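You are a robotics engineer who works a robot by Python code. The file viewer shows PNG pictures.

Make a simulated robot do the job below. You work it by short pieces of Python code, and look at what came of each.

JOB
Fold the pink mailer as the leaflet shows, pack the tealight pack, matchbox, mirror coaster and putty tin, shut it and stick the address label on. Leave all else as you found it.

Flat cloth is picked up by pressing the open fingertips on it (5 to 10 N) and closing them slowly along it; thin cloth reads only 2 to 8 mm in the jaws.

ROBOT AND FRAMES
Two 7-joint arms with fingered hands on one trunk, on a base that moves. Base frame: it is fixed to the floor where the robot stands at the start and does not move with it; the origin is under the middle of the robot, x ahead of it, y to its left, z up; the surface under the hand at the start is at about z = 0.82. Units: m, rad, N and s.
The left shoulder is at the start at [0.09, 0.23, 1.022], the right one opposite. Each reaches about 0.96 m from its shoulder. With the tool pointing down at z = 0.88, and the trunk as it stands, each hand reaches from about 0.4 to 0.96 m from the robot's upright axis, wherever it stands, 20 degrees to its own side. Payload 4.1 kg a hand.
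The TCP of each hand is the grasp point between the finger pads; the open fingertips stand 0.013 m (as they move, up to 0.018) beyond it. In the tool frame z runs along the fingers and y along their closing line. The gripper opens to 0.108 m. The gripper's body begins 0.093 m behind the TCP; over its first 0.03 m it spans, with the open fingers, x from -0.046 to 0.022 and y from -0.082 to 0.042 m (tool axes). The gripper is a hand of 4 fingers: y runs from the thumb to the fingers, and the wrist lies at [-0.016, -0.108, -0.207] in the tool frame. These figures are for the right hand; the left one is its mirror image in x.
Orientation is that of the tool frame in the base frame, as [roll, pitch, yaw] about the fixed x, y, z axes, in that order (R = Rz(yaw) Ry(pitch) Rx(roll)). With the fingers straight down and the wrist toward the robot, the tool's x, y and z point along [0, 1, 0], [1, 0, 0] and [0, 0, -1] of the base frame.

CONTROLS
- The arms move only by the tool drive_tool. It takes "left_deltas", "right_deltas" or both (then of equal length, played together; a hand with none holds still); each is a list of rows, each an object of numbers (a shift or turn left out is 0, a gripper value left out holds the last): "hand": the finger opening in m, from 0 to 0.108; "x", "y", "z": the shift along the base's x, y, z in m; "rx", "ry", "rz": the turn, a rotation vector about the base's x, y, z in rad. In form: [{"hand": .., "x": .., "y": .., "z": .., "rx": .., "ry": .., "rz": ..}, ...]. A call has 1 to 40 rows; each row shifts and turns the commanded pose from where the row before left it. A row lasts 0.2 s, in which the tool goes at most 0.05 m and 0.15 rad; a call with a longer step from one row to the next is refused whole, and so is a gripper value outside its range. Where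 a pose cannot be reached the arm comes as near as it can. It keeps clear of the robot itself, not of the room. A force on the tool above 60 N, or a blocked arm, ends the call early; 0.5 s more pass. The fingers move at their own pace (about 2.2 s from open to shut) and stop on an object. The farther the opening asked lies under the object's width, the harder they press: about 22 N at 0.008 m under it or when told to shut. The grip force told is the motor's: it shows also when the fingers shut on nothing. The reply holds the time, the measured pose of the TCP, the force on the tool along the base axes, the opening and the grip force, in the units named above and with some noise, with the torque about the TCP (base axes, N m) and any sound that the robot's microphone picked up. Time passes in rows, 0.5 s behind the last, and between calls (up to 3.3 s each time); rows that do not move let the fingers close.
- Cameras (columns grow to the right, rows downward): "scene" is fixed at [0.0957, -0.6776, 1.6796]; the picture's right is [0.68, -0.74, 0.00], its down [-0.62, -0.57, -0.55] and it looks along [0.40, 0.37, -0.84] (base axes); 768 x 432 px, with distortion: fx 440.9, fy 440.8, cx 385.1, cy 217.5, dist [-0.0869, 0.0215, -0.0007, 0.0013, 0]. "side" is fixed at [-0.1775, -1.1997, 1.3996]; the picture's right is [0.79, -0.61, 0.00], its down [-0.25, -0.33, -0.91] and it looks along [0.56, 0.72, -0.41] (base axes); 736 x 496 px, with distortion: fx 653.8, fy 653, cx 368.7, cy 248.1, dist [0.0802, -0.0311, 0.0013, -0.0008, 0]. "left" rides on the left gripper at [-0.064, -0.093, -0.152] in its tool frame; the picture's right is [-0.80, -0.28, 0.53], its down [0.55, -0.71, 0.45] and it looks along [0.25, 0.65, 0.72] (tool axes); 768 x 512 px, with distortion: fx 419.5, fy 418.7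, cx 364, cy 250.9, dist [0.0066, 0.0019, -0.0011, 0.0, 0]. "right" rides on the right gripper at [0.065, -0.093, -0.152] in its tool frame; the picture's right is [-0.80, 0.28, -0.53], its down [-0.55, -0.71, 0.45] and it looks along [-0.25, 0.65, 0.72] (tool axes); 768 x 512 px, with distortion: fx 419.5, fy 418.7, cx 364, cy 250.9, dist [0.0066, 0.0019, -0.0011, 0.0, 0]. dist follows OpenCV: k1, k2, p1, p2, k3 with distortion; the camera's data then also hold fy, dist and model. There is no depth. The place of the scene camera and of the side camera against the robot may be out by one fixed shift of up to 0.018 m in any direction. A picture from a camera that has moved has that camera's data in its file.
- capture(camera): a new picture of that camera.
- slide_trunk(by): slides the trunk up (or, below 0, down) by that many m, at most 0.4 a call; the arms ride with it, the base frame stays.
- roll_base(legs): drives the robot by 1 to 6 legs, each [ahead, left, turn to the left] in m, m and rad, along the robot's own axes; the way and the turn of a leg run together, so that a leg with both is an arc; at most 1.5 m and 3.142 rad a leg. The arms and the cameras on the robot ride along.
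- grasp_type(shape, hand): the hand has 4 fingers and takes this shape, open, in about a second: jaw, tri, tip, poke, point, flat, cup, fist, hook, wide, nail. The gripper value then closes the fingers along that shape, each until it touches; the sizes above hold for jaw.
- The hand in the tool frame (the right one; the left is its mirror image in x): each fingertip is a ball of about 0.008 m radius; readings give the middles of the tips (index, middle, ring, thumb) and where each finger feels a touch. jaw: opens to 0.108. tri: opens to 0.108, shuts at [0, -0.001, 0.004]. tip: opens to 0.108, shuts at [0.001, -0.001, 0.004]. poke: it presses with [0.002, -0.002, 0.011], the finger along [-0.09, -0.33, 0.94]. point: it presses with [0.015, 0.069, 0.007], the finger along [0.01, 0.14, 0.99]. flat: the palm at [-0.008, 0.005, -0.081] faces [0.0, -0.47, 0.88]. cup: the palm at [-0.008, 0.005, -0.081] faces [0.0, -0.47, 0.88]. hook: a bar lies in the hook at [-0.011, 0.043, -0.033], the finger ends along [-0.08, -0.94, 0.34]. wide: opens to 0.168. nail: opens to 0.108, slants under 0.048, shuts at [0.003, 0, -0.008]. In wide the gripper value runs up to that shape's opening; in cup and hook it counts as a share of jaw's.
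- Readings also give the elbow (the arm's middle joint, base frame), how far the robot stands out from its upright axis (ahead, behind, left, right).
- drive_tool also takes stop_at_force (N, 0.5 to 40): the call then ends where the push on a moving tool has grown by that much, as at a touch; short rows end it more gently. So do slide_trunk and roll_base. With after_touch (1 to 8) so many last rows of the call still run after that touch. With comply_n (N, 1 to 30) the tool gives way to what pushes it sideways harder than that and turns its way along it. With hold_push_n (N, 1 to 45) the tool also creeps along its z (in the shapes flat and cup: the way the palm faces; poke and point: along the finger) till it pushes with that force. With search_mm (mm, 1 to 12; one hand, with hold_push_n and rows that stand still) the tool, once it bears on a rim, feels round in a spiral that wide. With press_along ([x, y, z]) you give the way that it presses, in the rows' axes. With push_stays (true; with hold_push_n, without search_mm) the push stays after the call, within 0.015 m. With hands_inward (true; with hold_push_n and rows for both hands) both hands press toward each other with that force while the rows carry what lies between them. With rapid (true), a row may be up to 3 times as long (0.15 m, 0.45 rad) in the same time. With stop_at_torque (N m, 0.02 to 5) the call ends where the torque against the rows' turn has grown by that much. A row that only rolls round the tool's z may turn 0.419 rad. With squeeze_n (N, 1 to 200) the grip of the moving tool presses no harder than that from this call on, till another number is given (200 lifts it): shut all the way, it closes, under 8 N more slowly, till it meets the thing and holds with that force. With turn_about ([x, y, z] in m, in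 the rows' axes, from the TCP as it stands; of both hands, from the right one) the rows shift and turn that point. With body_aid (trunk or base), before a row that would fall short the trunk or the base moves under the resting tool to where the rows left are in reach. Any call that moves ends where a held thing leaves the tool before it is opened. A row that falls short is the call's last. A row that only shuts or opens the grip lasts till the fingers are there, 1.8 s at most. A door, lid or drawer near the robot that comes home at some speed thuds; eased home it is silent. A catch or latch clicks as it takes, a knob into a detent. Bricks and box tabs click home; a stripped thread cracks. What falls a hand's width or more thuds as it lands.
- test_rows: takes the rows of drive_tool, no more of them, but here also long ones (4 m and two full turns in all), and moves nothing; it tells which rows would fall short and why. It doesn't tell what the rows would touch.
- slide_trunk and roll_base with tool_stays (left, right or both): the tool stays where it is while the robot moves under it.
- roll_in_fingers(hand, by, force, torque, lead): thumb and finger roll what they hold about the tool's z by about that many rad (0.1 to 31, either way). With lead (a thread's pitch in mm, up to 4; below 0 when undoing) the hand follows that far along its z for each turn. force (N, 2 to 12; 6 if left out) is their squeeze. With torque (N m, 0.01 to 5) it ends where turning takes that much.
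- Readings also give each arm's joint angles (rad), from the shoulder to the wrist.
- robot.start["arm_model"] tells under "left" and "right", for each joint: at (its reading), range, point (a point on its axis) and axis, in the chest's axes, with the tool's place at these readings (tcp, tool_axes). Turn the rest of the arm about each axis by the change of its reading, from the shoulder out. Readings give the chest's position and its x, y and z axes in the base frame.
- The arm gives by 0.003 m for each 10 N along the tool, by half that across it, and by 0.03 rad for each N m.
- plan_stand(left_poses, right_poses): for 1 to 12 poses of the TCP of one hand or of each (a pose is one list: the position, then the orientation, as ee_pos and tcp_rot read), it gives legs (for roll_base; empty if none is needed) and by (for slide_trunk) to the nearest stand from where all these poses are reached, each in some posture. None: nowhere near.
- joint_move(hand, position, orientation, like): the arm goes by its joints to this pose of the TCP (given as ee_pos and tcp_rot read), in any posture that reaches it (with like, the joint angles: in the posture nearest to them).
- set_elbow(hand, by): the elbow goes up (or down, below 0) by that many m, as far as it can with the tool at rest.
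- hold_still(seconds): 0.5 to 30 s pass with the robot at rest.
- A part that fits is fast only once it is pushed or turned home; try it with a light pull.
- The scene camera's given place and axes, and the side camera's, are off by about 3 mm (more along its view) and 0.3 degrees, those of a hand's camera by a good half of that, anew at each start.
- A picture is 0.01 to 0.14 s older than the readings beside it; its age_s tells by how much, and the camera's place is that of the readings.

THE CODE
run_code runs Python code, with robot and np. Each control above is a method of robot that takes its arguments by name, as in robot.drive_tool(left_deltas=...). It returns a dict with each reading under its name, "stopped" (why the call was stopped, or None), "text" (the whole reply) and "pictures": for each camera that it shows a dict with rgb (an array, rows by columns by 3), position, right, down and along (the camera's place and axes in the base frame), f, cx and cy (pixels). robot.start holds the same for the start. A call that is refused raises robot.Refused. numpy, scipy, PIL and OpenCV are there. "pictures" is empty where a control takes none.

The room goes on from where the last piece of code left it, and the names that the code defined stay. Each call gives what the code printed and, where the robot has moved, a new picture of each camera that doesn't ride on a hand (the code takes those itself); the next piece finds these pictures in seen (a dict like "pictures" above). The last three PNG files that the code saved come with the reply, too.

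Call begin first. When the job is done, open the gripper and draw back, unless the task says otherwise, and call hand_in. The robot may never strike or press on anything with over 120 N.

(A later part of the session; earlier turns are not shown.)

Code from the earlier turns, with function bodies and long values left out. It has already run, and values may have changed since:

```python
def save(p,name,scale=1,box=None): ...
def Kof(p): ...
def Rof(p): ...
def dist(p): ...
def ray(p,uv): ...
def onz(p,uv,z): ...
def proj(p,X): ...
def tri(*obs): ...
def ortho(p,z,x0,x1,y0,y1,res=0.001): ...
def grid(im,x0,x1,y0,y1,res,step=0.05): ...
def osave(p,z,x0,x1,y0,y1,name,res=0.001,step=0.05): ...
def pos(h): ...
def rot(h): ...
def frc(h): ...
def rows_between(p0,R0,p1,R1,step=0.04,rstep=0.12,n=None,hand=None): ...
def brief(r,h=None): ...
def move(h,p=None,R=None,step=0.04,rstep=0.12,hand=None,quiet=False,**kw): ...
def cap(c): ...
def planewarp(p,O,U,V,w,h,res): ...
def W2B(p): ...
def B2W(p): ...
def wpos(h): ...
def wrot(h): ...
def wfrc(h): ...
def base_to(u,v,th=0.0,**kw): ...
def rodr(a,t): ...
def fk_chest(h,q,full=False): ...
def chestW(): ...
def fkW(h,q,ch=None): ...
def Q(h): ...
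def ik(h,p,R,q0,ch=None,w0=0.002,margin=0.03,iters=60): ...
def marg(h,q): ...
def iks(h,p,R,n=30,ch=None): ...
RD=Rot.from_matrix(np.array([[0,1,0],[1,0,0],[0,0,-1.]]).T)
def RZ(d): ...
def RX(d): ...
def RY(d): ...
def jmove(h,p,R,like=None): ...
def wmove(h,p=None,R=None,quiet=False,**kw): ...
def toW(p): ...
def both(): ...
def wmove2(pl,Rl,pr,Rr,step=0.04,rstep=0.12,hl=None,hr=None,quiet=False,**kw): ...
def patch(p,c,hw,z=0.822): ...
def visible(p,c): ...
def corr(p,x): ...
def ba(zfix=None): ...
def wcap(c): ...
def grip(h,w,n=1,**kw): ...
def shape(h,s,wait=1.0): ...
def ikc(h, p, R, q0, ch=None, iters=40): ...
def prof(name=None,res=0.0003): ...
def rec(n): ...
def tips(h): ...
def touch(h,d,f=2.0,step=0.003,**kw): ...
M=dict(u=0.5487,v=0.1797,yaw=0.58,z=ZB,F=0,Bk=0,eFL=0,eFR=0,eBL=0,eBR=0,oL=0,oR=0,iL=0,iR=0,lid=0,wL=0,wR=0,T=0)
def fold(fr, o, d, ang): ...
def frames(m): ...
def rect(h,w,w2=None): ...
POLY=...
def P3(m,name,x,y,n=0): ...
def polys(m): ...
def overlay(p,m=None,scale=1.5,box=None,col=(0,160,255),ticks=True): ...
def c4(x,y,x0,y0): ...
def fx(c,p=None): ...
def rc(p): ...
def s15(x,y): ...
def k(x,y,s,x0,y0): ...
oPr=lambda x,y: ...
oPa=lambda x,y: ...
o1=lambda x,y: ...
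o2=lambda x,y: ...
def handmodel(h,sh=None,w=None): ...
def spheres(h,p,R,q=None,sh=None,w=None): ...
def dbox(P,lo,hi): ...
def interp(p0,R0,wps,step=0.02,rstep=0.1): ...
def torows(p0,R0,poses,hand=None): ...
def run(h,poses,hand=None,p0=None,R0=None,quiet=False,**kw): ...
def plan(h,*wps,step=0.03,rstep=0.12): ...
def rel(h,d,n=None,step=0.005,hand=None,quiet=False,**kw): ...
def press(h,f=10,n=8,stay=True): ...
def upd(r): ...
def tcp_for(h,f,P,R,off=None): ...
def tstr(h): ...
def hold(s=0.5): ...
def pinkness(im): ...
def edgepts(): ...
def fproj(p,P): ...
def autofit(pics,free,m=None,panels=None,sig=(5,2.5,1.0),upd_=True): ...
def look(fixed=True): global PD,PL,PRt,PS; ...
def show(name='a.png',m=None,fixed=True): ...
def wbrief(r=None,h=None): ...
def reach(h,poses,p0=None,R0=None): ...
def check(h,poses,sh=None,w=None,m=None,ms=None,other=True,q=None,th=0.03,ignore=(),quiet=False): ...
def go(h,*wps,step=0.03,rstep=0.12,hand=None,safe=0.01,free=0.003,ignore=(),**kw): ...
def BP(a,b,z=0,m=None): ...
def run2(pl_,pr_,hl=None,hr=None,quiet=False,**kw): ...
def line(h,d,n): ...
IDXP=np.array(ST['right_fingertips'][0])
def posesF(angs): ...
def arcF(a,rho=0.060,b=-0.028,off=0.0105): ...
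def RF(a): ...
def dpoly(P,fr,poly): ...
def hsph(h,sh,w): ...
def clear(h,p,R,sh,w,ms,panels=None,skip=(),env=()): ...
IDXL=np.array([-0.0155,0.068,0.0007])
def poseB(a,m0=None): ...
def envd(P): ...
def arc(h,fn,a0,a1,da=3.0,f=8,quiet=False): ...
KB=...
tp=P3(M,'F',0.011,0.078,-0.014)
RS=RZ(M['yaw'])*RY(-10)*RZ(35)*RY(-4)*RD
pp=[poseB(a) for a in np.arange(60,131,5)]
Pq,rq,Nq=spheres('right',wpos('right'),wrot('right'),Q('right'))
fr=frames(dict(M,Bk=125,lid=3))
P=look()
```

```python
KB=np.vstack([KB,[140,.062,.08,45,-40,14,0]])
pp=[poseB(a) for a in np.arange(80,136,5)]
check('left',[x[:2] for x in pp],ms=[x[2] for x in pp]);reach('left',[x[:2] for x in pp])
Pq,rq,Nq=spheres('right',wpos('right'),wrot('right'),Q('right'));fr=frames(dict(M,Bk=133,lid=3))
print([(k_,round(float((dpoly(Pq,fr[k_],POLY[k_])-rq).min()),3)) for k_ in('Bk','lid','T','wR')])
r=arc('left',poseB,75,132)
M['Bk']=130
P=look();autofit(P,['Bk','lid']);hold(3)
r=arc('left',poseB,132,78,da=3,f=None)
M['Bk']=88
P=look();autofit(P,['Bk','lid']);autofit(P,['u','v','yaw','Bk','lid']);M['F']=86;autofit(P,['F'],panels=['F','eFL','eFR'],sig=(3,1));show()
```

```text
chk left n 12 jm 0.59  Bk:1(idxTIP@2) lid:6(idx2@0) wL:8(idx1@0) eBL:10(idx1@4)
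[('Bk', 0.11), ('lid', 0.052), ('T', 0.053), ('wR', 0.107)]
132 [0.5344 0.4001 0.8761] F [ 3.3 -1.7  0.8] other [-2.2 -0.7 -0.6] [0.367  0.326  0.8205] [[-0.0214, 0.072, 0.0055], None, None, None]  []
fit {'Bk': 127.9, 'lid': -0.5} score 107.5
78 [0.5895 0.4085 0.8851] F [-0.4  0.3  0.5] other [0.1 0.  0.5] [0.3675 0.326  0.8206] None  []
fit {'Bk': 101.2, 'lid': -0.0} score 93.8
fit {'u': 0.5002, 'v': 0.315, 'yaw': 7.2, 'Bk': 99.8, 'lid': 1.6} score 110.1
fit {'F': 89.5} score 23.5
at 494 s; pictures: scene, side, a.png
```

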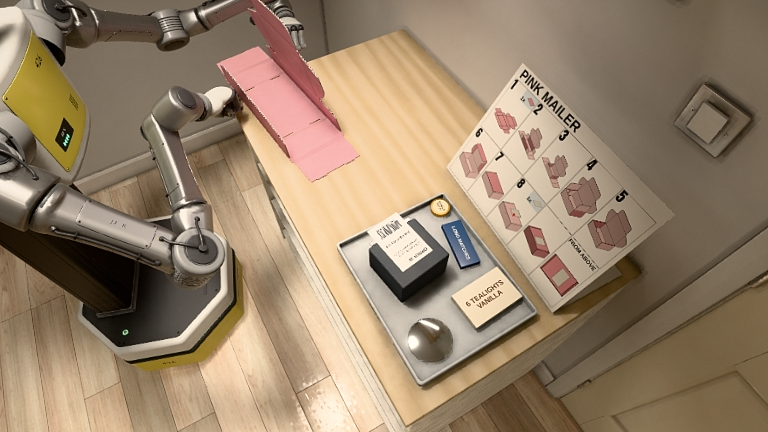

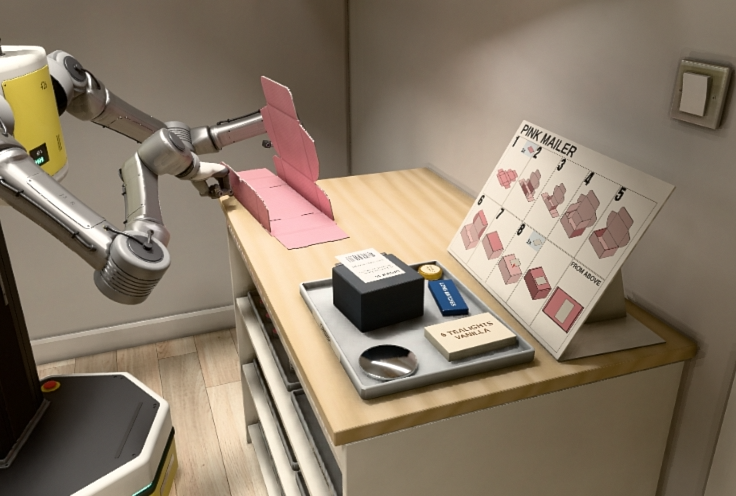

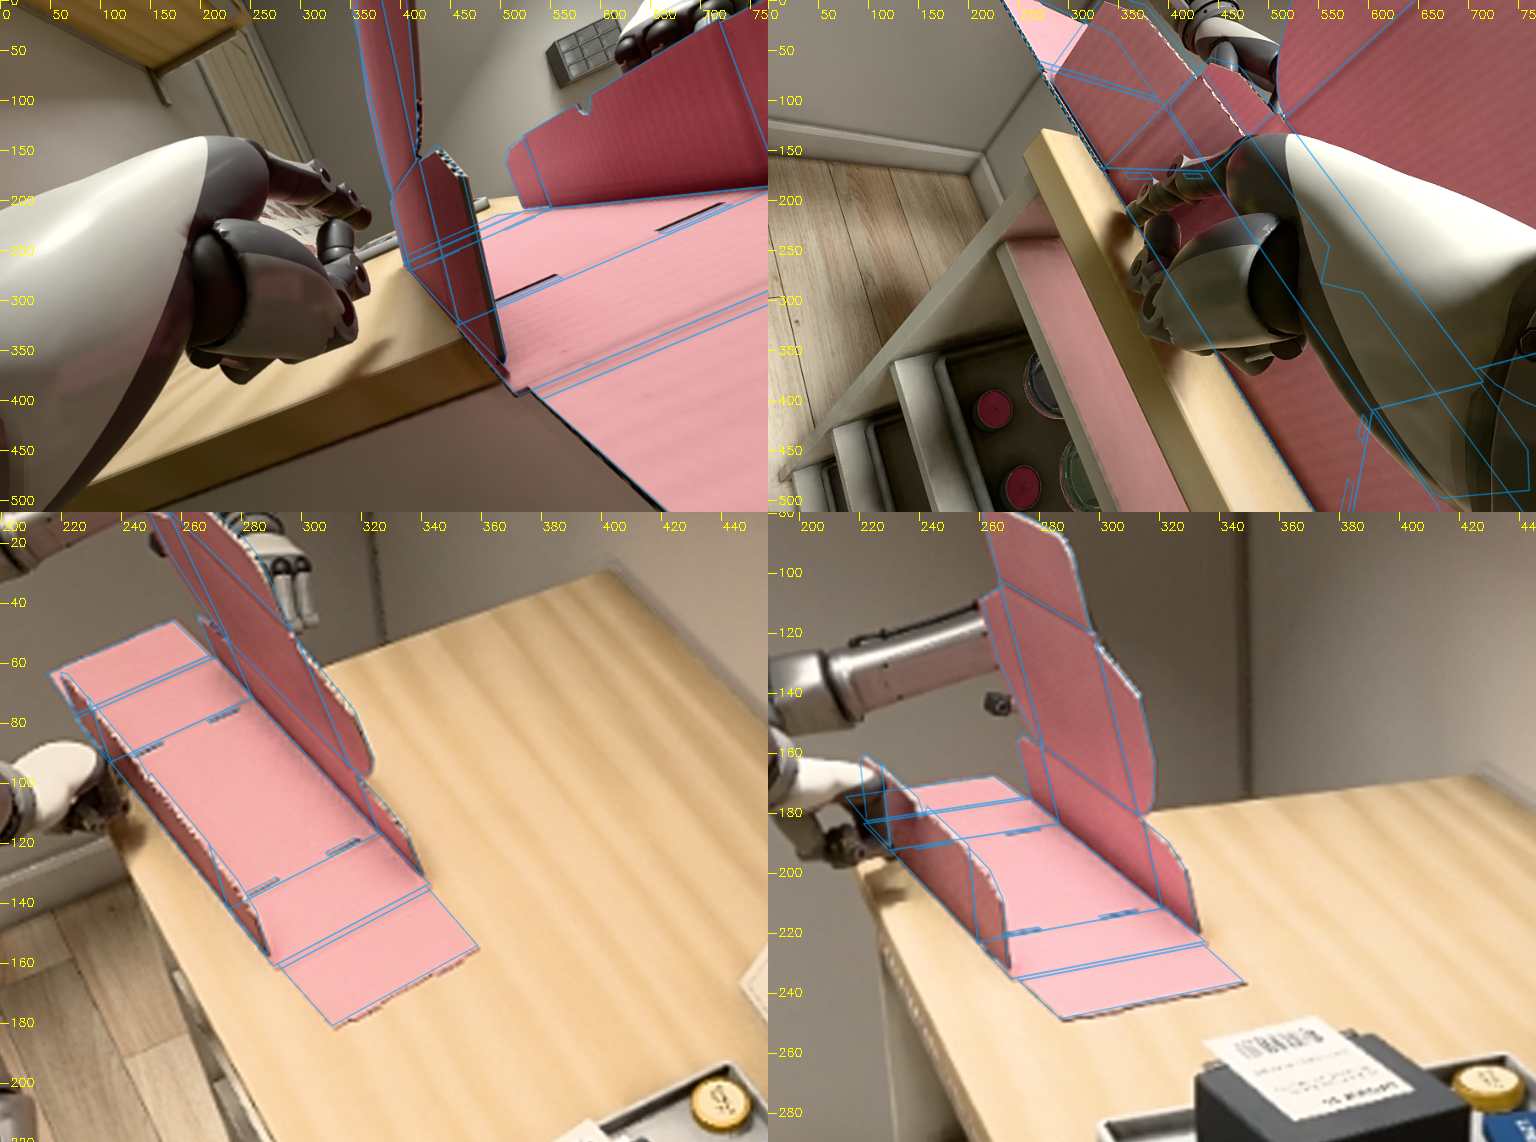

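```python
M['F']=87
r=go('right',(wpos('right')+[-0.015,0,0.0],None),(wpos('right')+[-0.015,-0.03,0.07],None),([0.39,0.25,0.96],RZ(65)*RY(-5)*RD),free=0.0)
shape('right','tip',0);grip('right',0.108);hold(0.5)
def holdpose(h,a,b,lean=20,z=0.022,m=None,yaw=90):
    m=m or M;s=1 if h=='right' else -1
    return BP(a,b,z,m),RZ(m['yaw']+s*(yaw-90))*RY(-lean)*RZ(s*90)*RD
def sethold(h,a,b,lean=20,f=15,yaw=90,up=0.11,**kw):
    p,R=holdpose(h,a,b,lean,yaw=yaw);ax=-R.as_matrix()[:,2]
    r=go(h,(p+ax*up,R),(p,R),**kw)
    r=touch(h,[0,0,-0.025],step=0.002);r=press(h,f,n=8);print(tips(h)[[0,3]].round(4).tolist());return r
r=sethold('right',0.002,-0.02,up=0.10)
P=look();autofit(P,['u','v','yaw','Bk','lid','F']);show()
```

```text
chk right n 8 jm 0.05  table:4(idxTIP@0) F:12(idxTIP@0) base:17(idxTIP@0)
R p [0.39   0.2494 0.9599] y [0.42 0.9  0.09] z [ 0.04  0.08 -1.  ] F [ 0.3 -0.7 -0.2] w 0.0 q [ 1.17  0.73 -0.87  2.24  1.38 -1.18  0.24] touch []
  chk right n 10 jm 0.32  base:11(idxTIP@9) table:14(idxTIP@9) lid:25(wrist@9) wR:25(wrist@9) T:28(wrist@9)
R p [0.5036 0.2976 0.8443] y [-0.13  0.99 -0.01] z [ 0.33  0.04 -0.94] F [ 0.  -0.1  0.6] w 0.1006 q [ 1.18  0.48 -1.05  1.8   1.38 -1.05 -0.69] touch []
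R p [0.5016 0.299  0.8305] y [-0.13  0.99  0.02] z [ 0.34  0.07 -0.94] F [-0.8  1.2 15.8] w 0.0986 q [ 1.14  0.47 -1.06  1.79  1.38 -1.02 -0.72] touch [0, 3]
[[0.4951, 0.3582, 0.8287], [0.5172, 0.239, 0.8285]]
fit {'u': 0.5009, 'v': 0.3124, 'yaw': 7.3, 'Bk': 99.9, 'lid': 1.7, 'F': 86.1} score 90.4
at 505 s; pictures: scene, side, a.png
```

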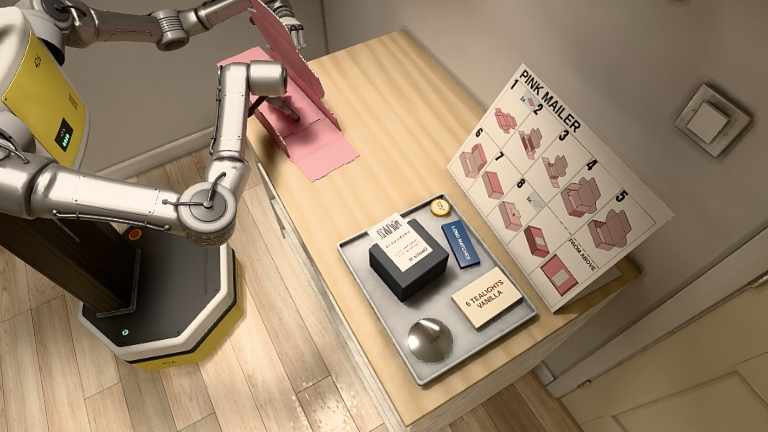

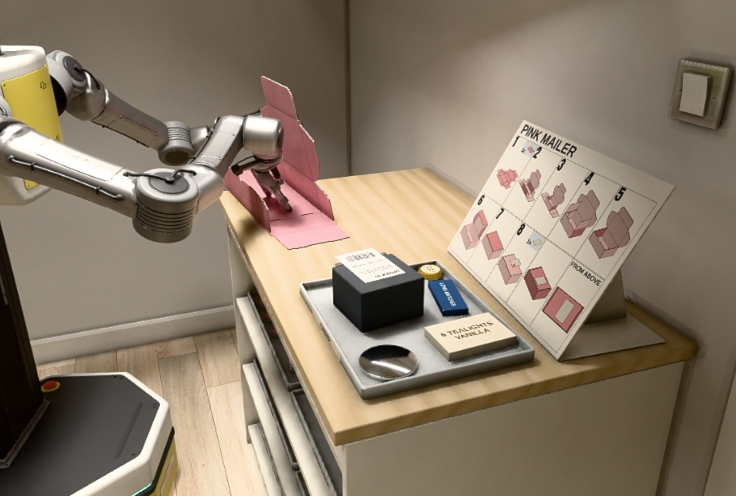

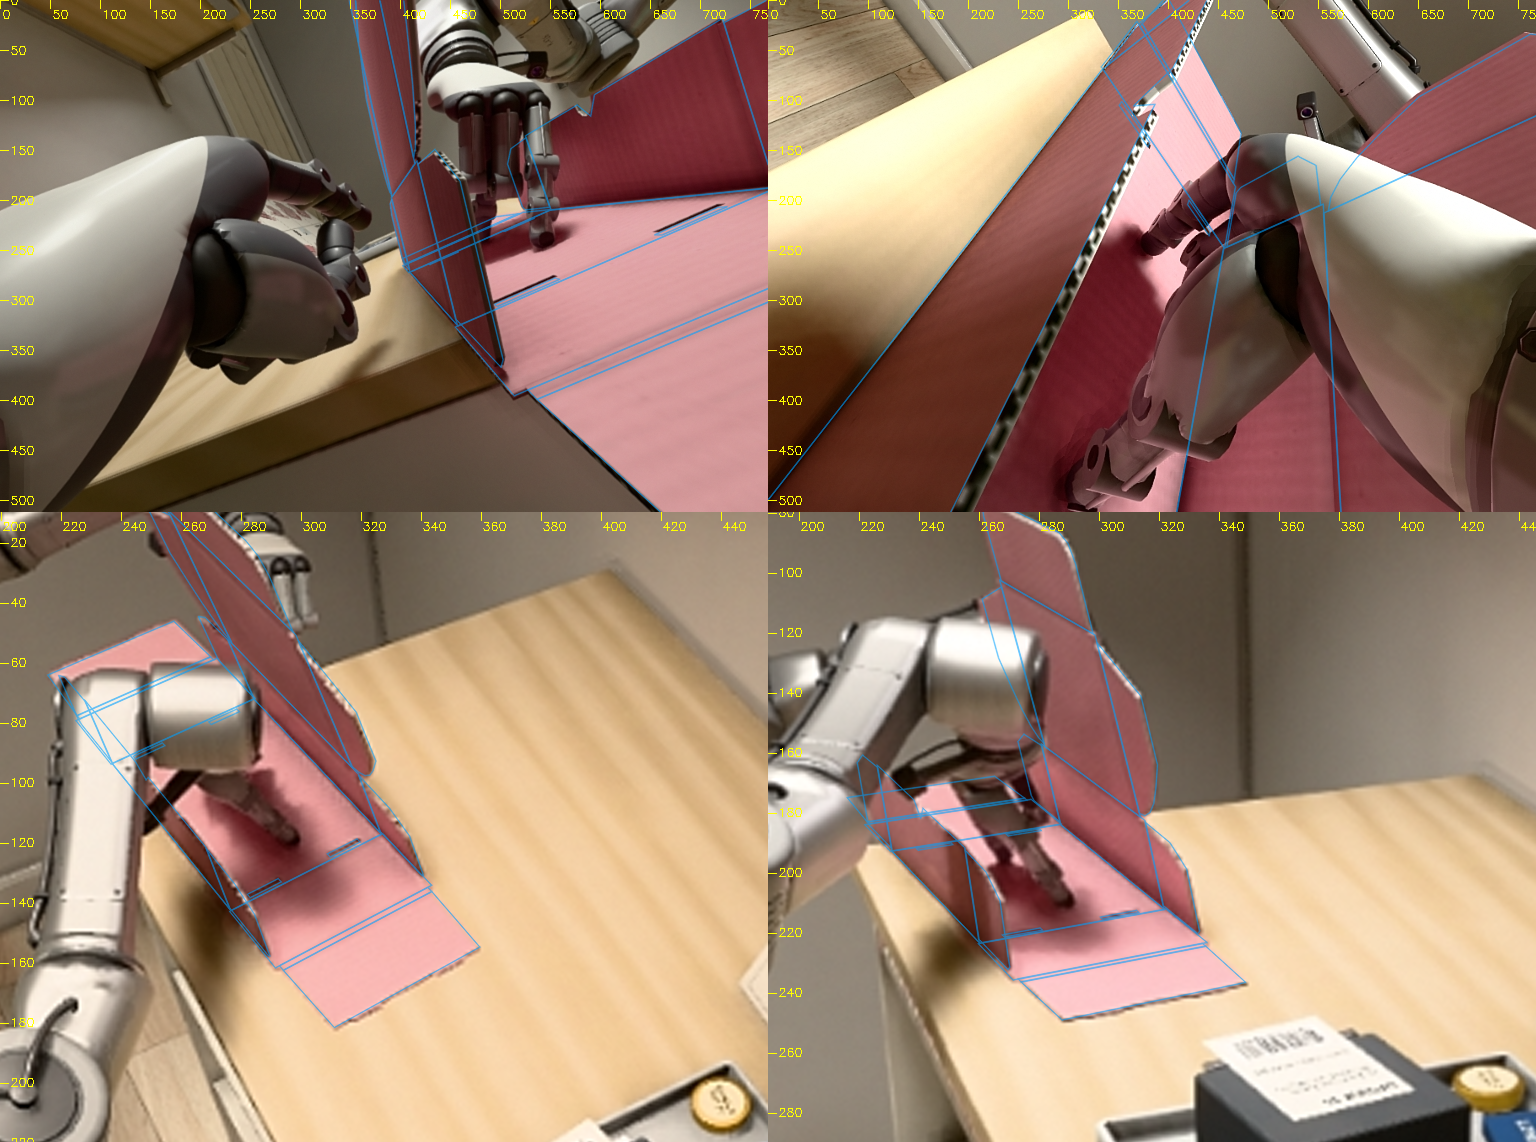

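```python
IDX={'left':IDXL,'right':np.array([0.0155,0.068,0.0007])}
def RO(h,yaw,pit,roll=0,m=None):
    m=m or M;s=1 if h=='right' else -1
    return RZ(m['yaw'])*RY(roll)*RZ(s*yaw)*RY(-pit)*RD
def TP(h,P,R): return (np.array(P)-R.apply(IDX[h]),R)
Ra=RO('left',95,45);Rb=RO('left',62,42)
r=go('left',TP('left',BP(0.10,0.12,0.06),Ra),TP('left',BP(0.095,0.215,0.06),Ra),TP('left',BP(0.035,0.215,0.06),RO('left',80,42)),TP('left',BP(0.04,0.10,0.062),Rb),free=0.002)
def poseBrev(a):
    m=dict(M,Bk=a);return (*TP('left',P3(m,'Bk',0.062,0.098,0.009),Rb),m)
pp=[poseBrev(a) for a in(100,90,80,70)];check('left',[x[:2] for x in pp],ms=[x[2] for x in pp])
r=arc('left',poseBrev,104,80,da=2.5)
M['Bk']=82;P=look();autofit(P,['Bk','lid'])
r=arc('left',poseBrev,80,108,da=3,f=None)
M['Bk']=92;P=look();autofit(P,['Bk','lid']);show()
```

```text
chk left n 13 jm 0.22  eBL:4(ring1@12) Bk:18(idxTIP@12) lid:20(idxTIP@12) wL:21(idx2@12) iL:25(thumb1@10) oL:26(thumb1@12) sL:26(thumb1@12)
L p [0.511  0.4669 0.8409] y [ 0.43 -0.61  0.67] z [ 0.38 -0.55 -0.74] F [-0.   0.1  0.1] w 0.0 q [-0.1   0.82 -0.03  2.29  1.11 -0.57 -0.21] touch []
  chk left n 4 jm 0.28  eBL:-9(ring1@3) Bk:1(idxTIP@3) lid:7(idx2@0) wL:8(idx1@0) oL:23(thumb1@0) sL:24(thumb1@0) iL:25(thumb1@0)
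80 [0.5672 0.4192 0.885 ] F [-0.8  0.2  0.2] other [-0.8  1.7 16.2] [0.502  0.2989 0.8314] [None, None, [0.0387, 0.022, -0.0335], None]  []
fit {'Bk': 82.1, 'lid': -1.6} score 89.3
108 [0.5371 0.4174 0.88  ] F [-0.5  0.2  0.2] other [-0.1  1.6 14.7] [0.502  0.2989 0.8314] None  []
fit {'Bk': 87.4, 'lid': 0.3} score 63.0
at 519 s; pictures: scene, side, a.png
```

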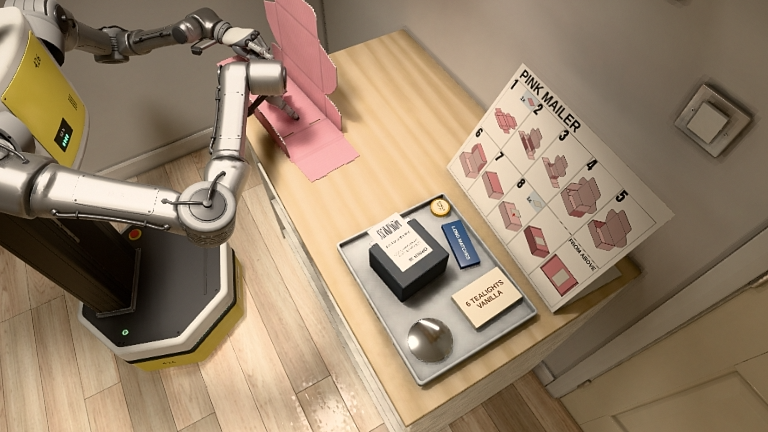

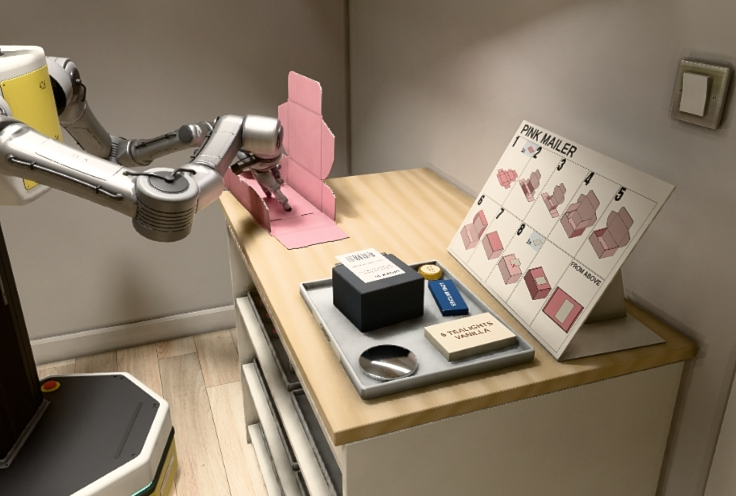

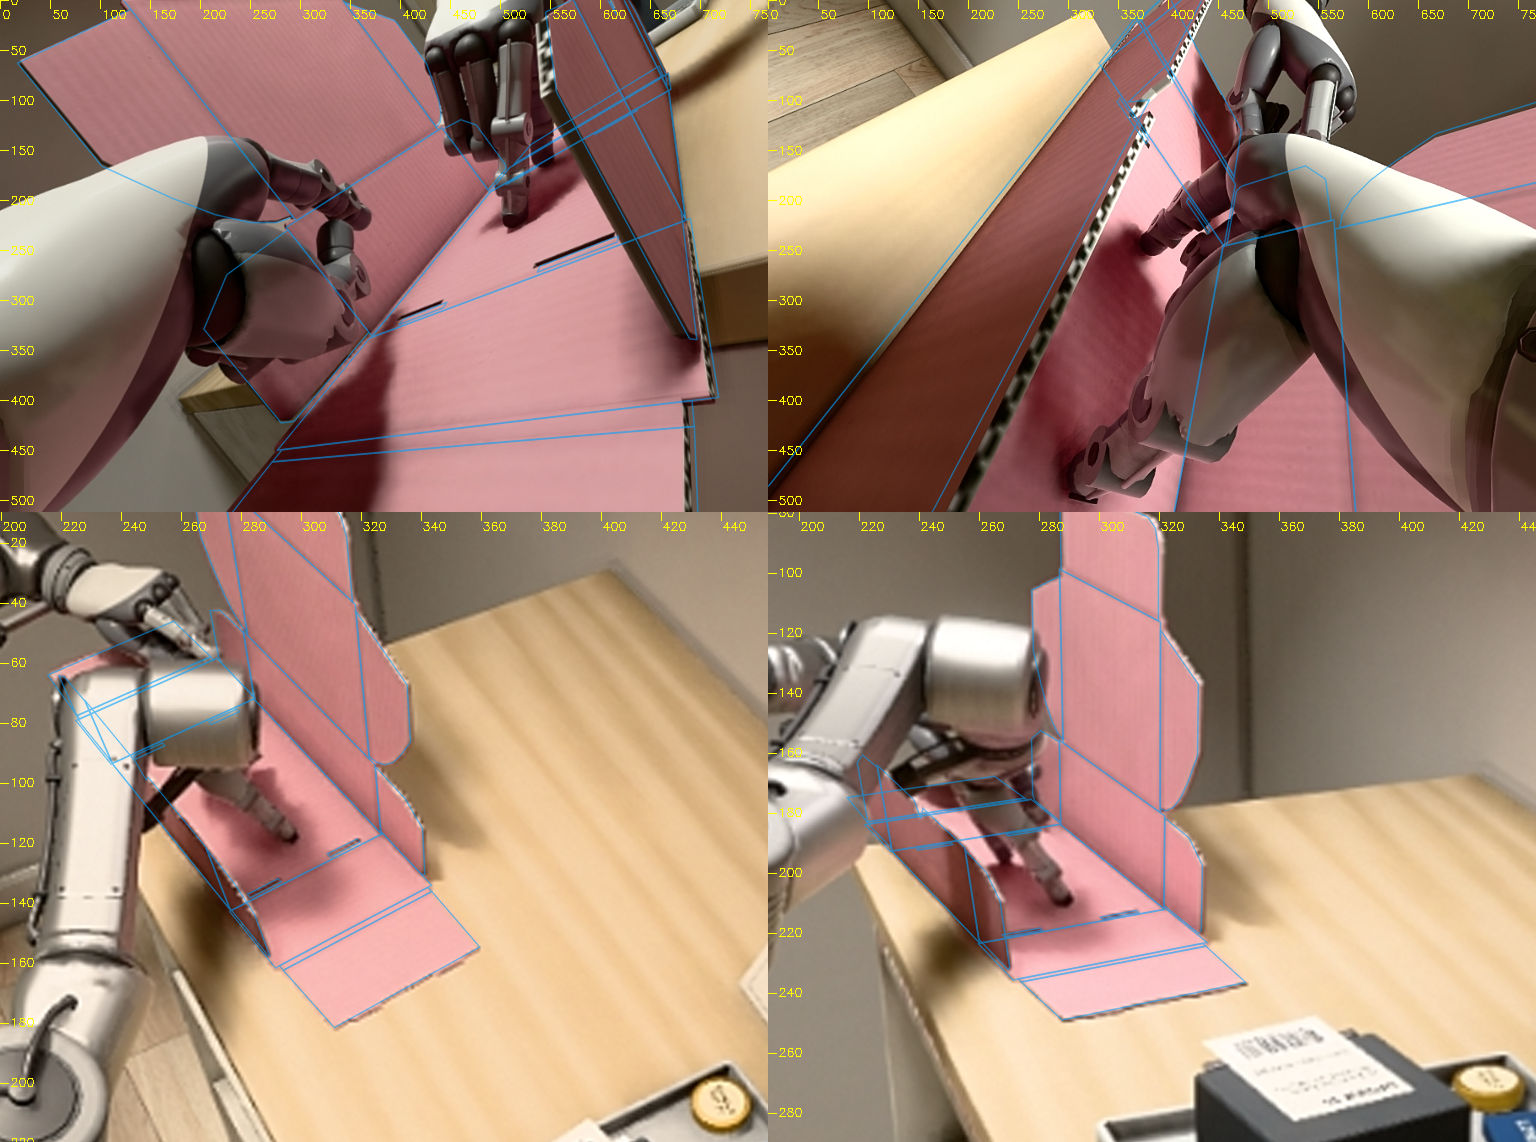

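```python
def earfn(h,name):
    back=name[1]=='B'
    def fn(e):
        m=dict(M);m[name]=e
        yaw=np.interp(e,[0,60,120],[98,92,88] if back else [70,80,92])
        R=RO(h,yaw,40)
        return (*TP(h,P3(m,name,0.055,0.048,-0.011),R),dict(m,**{name:max(e,M[name])}))
    return fn
def chk(h,fn,angs,approach=()):
    ps=plan(h,*approach) if approach else []
    q=check(h,ps)[0] if ps else None
    pp=[fn(a) for a in angs];check(h,[x[:2] for x in pp],ms=[x[2] for x in pp],q=q,th=0.012)
    return reach(h,ps+[x[:2] for x in pp])
fn=earfn('left','eBL')
ap=[TP('left',BP(0.035,0.215,0.056),RO('left',80,42)),TP('left',BP(0.10,0.215,0.052),RO('left',98,40)),fn(-10)[:2]]
if chk('left',fn,np.arange(-10,126,9),ap):
    r=go('left',*ap)
    for a0,a1 in((-10,45),(45,90),(90,120)):
        r=arc('left',fn,a0,a1,da=5)
        if r['stopped']:break
    M['eBL']=116;P=look();autofit(P,['eBL'],panels=['eBL']);show('b.png',fixed=False)
    r=arc('left',fn,120,62,da=5,f=None)
    M['eBL']=88;P=look();autofit(P,['Bk','lid']);autofit(P,['eBL'],panels=['eBL']);show()
```

```text
chk left n 9 jm 0.31  eBL:9(ring1@0) iL:20(thumb1@1) sL:23(thumb1@0) oL:24(thumb1@0) Bk:27(idxTIP@0)
  chk left n 16 jm 0.57  eBL:0(idxTIP@3) other:57(idxTIP@15)
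  chk left n 9 jm 0.31  eBL:9(ring1@0) iL:20(thumb1@1) sL:23(thumb1@0) oL:24(thumb1@0) Bk:27(idxTIP@0)
L p [0.5944 0.5467 0.825 ] y [-0.01 -0.77  0.64] z [-0.01 -0.64 -0.77] F [ 0.1 -0.3  0.2] w 0.0 q [ 0.37  0.92  0.04  1.4   2.17 -1.42 -1.24] touch []
45 [0.5321 0.4795 0.8749] F [5.2 2.1 0.4] other [-2.1  1.  15.7] [0.501  0.299  0.8327] [[-0.0189, 0.0717, 0.0049], None, None, None]  []
90 [0.5151 0.4582 0.8827] F [ 3.9 -0.3  5. ] other [-4.2  0.3 13.8] [0.5008 0.2991 0.8339] [[-0.0211, 0.0692, 0.0021], None, None, None] stopped in row 8 (left hand): the force on the tool changed  []
fit {'eBL': 122.2} score 0.6
62 [0.5166 0.467  0.8692] F [0.8 0.7 0.9] other [ 0.4 -3.6 13.3] [0.5029 0.2961 0.8343] [[-0.0196, 0.0691, 0.0047], None, None, None]  []
fit {'Bk': 122.2, 'lid': 26.2} score 22.4
fit {'eBL': 91.8} score 1.7
at 535 s; pictures: scene, side, b.png, a.png
```

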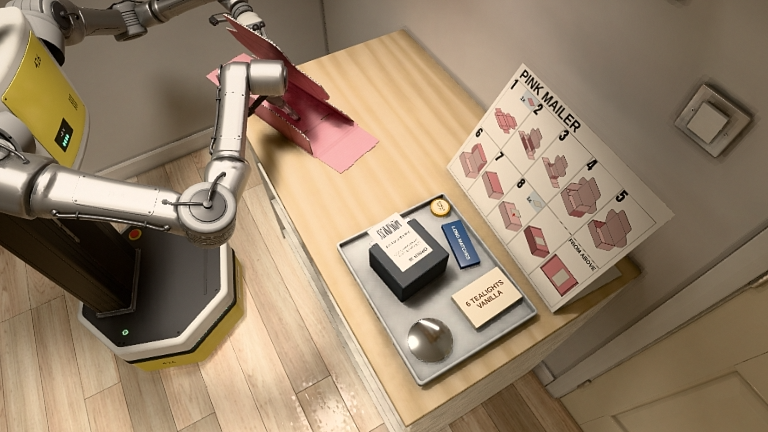

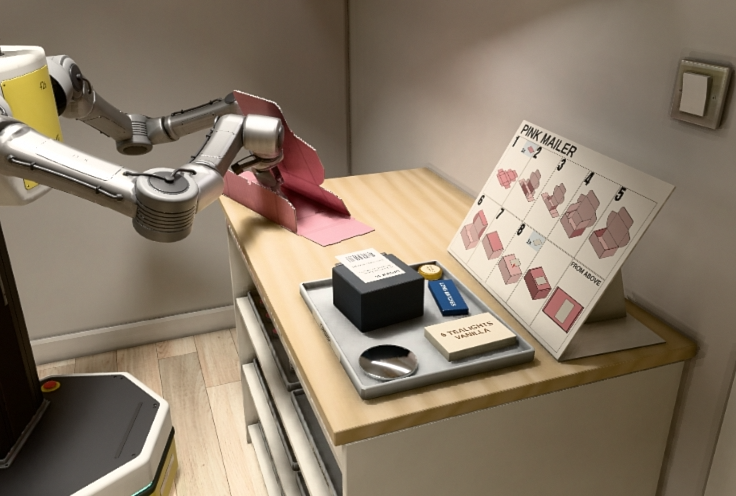

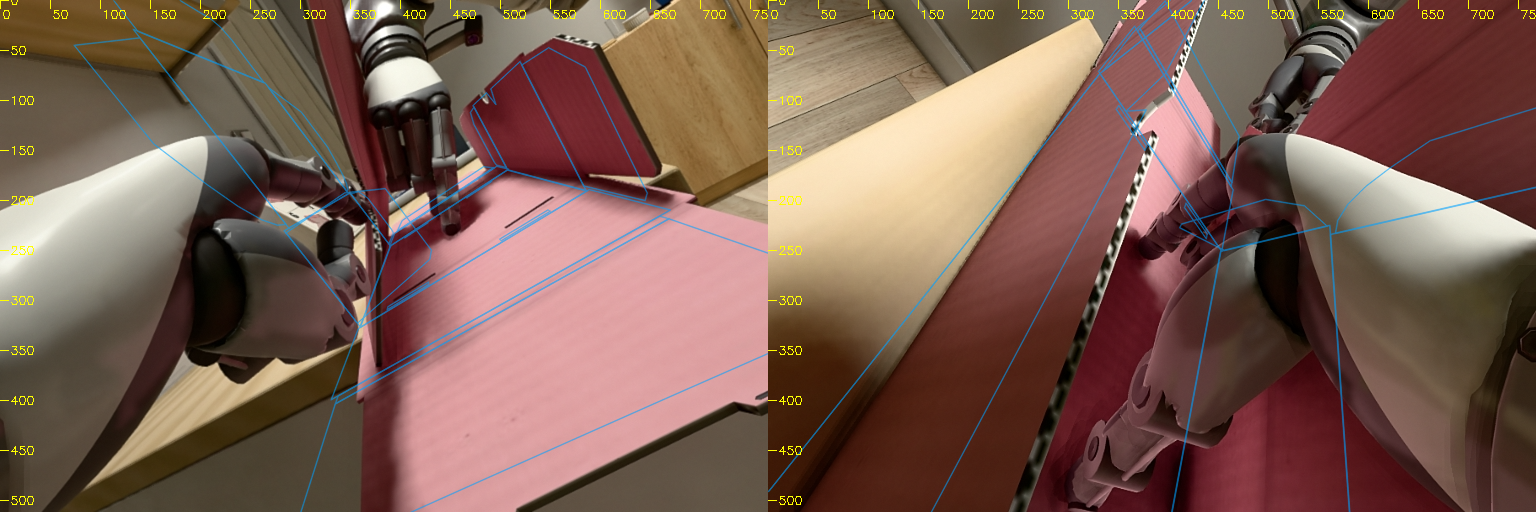

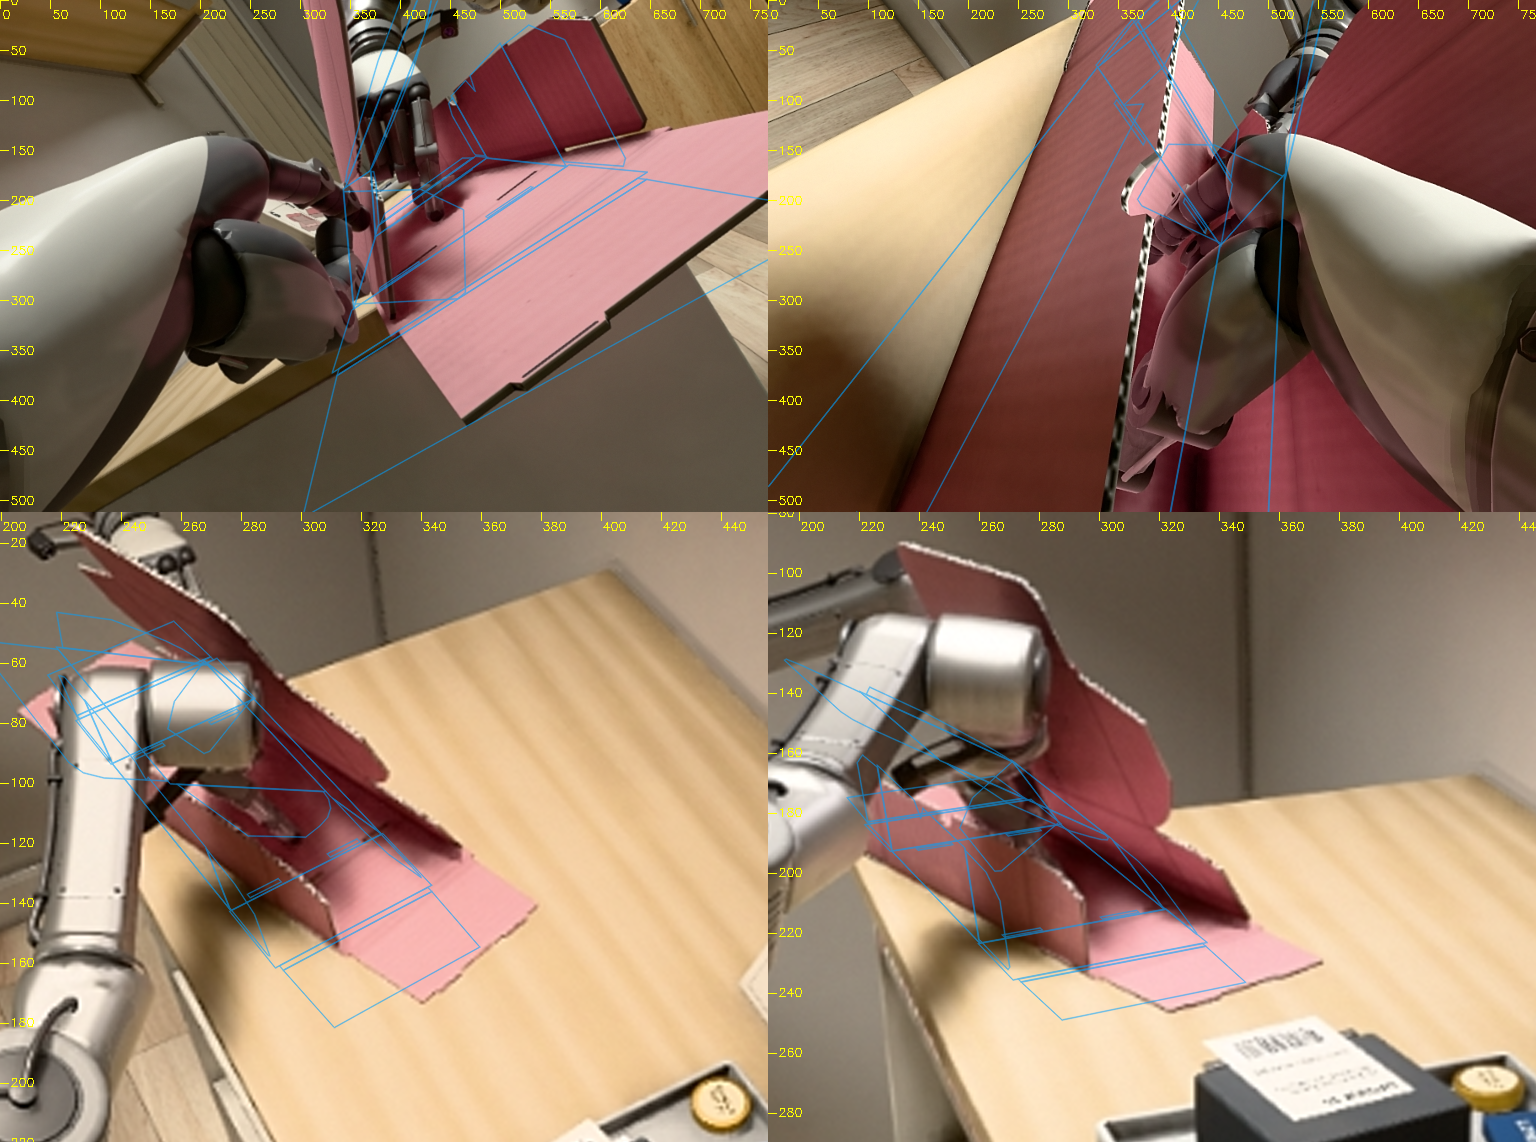

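```python
r=rel('left',[0.055,0.035,0.005],step=0.006,stop_at_force=5);hold(1);wbrief()
M.update(u=0.505,v=0.30,yaw=30,Bk=105,lid=0,eBL=5,F=87)
P=look();autofit(P,['u','v','yaw'],panels=['base','oR','iR','oL','iL','F','eFL','eFR'],sig=(12,6,3,1));autofit(P,['Bk','lid'],sig=(10,5,2));autofit(P,['u','v','yaw','Bk','lid','F','eBL']);show()
```

```text
L p [0.5804 0.5552 0.8339] y [ 0.06 -0.77  0.64] z [ 0.06 -0.63 -0.77] F [-1.   0.2  0.4] w 0.1036 q [ 0.25  0.95  0.1   1.56  2.15 -1.29 -1.17] touch []
L p [0.5806 0.555  0.8339] y [ 0.06 -0.77  0.64] z [ 0.06 -0.63 -0.77] F [-0.2 -0.5  0.7] w 0.1036 q [ 0.25  0.96  0.1   1.56  2.15 -1.29 -1.17] touch []
R p [0.5022 0.2965 0.8338] y [-0.13  0.99  0.03] z [ 0.34  0.07 -0.94] F [ 0.2 -3.6 14.5] w 0.0999 q [ 1.14  0.48 -1.05  1.79  1.38 -1.02 -0.72] touch [0]
fit {'u': 0.5119, 'v': 0.3031, 'yaw': 19.5} score 44.5
fit {'Bk': 104.2, 'lid': -6.2} score 145.7
fit {'u': 0.513, 'v': 0.3034, 'yaw': 19.8, 'Bk': 105.0, 'lid': -7.0, 'F': 85.0, 'eBL': 0.7} score 99.6
at 542 s; pictures: scene, side, a.png
```

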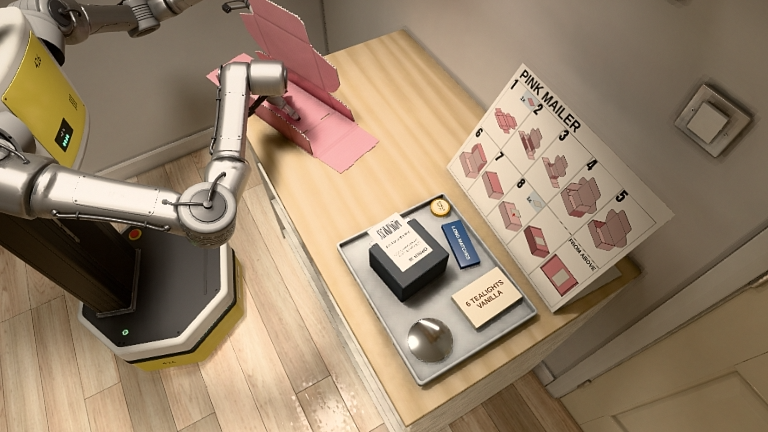

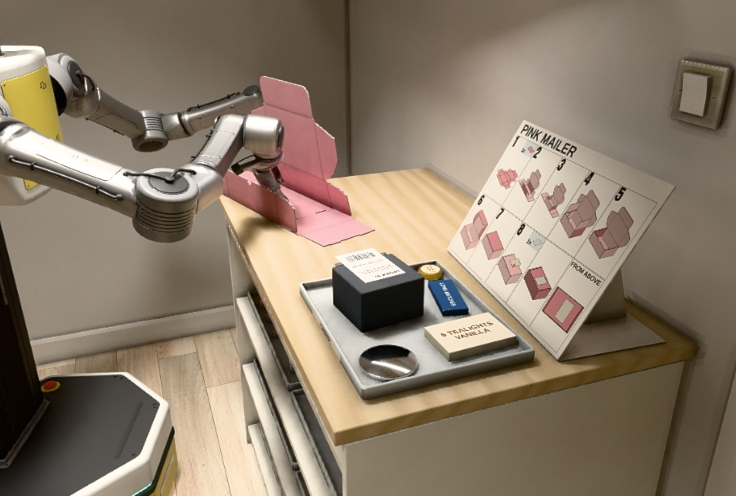

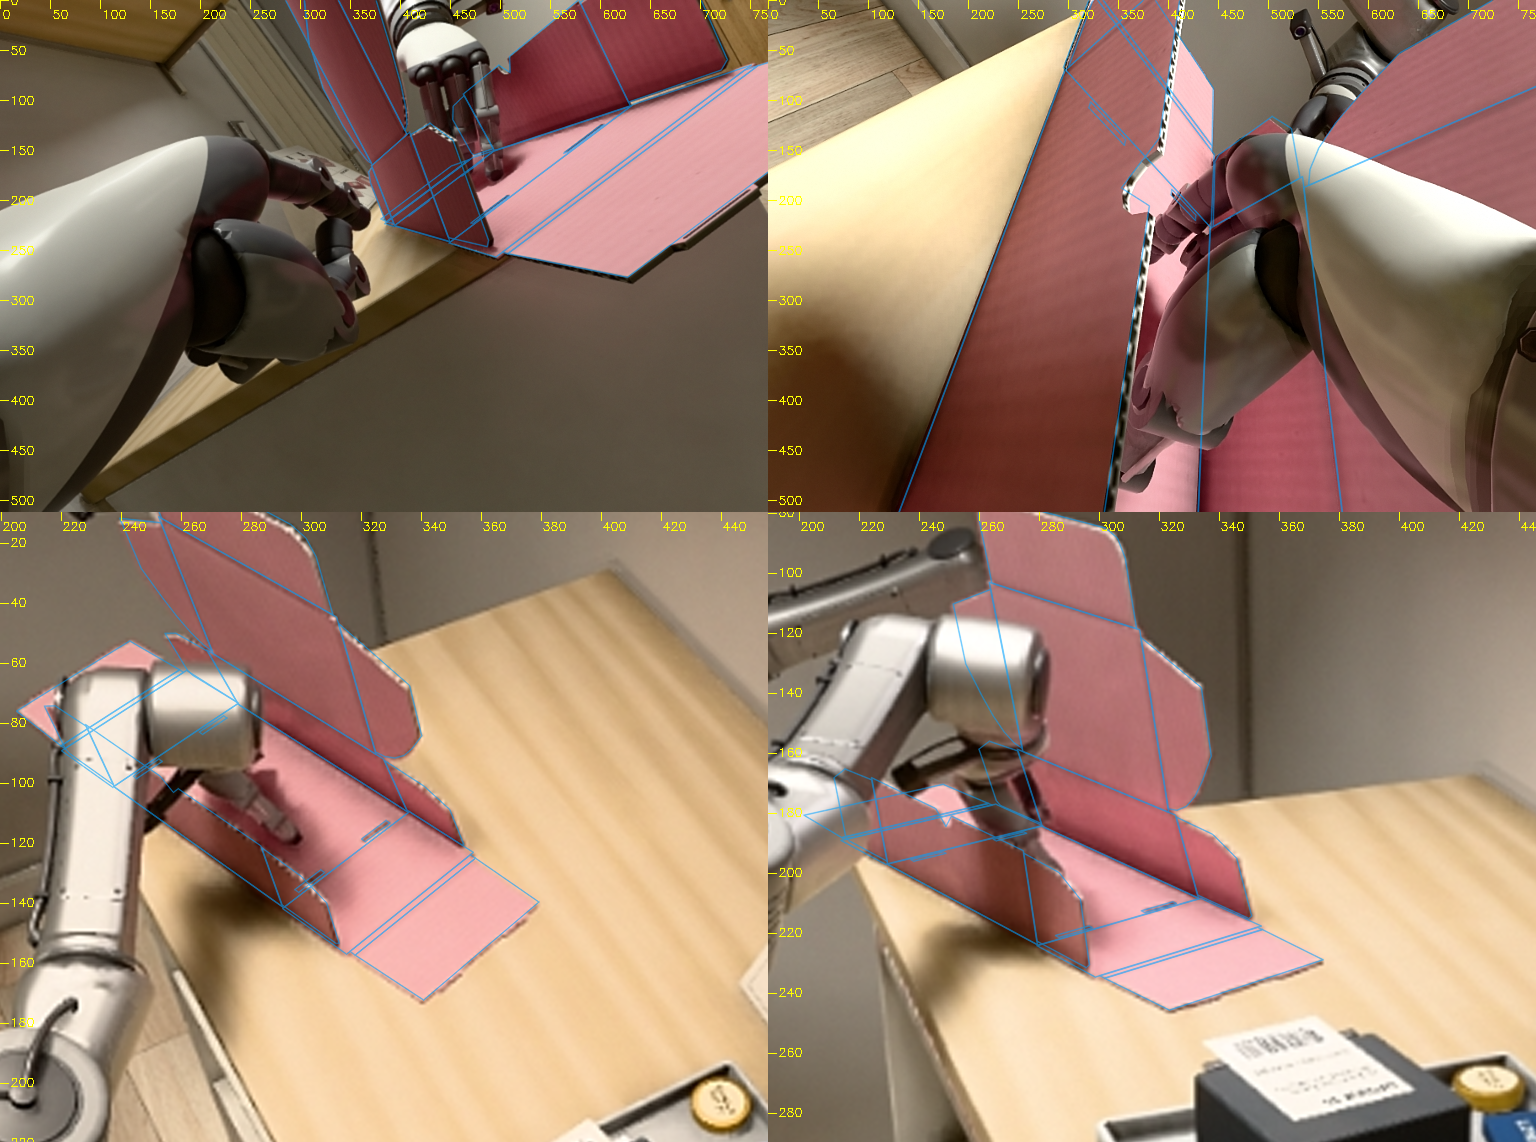

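```python
def holdpose(h,a,b,lean=20,z=0.022,m=None,yaw=90):
    m=m or M;s=1 if h=='right' else -1
    pit=np.degrees((0.0012+0.007*np.sin(np.radians(lean)))/0.122)
    return BP(a,b,z,m),RZ(m['yaw']+s*(yaw-90))*RY(-lean)*RZ(s*90)*RY(-pit)*RD
r=rel('right',[-0.004,0,0.02],step=0.007,quiet=True);grip('right',0.108)
r=sethold('right',0.004,0.0,up=0.012,f=20)
P=look();autofit(P,['u','v','yaw','Bk','lid','F'])
Rb=RO('left',50,42)
def poseBrev(a):
    m=dict(M,Bk=a);return (*TP('left',P3(m,'Bk',0.062,0.10,0.009),Rb),m)
ap=[TP('left',BP(0.10,0.225,0.06),RO('left',90,42)),TP('left',BP(0.03,0.225,0.062),RO('left',75,42)),poseBrev(118)[:2]]
chk('left',poseBrev,[118,100,85,72],ap)
```

```text
chk right n 3 jm 0.79  base:13(thumbTIP@2) table:15(thumbTIP@2) lid:22(wrist@2) wR:27(wrist@2) T:28(wrist@1) F:29(thumb0@0)
R p [0.5174 0.3042 0.8456] y [-0.35  0.94  0.03] z [ 0.31  0.14 -0.94] F [-0.4 -0.4 -0.3] w 0.0998 q [ 1.21  0.42 -1.    1.62  1.63 -1.13 -1.07] touch []
R p [0.5173 0.304  0.8303] y [-0.35  0.94  0.02] z [ 0.32  0.14 -0.93] F [-0.7 -0.3 19.2] w 0.0974 q [ 1.18  0.41 -1.01  1.61  1.61 -1.11 -1.09] touch [0, 3]
[[0.4972, 0.361, 0.8289], [0.5464, 0.2488, 0.8305]]
fit {'u': 0.5129, 'v': 0.3033, 'yaw': 19.9, 'Bk': 104.7, 'lid': -6.7, 'F': 85.5} score 104.0
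  chk left n 11 jm 0.05  eBL:11(ring1@9) oL:14(thumb1@10) Bk:15(idxTIP@10) iL:17(thumb1@9) sL:18(thumb1@10) table:20(thumb1@10) lid:22(idx2@10) wL:24(idx2@10) eFL:24(thumb0@10) other:56(idxTIP@10)
  chk left n 4 jm 0.06  eBL:0(ring0@0) Bk:1(idxTIP@0) lid:6(idx2@0) wL:7(idx1@0) other:56(idxTIP@0)
at 553 s; pictures: scene, side
```

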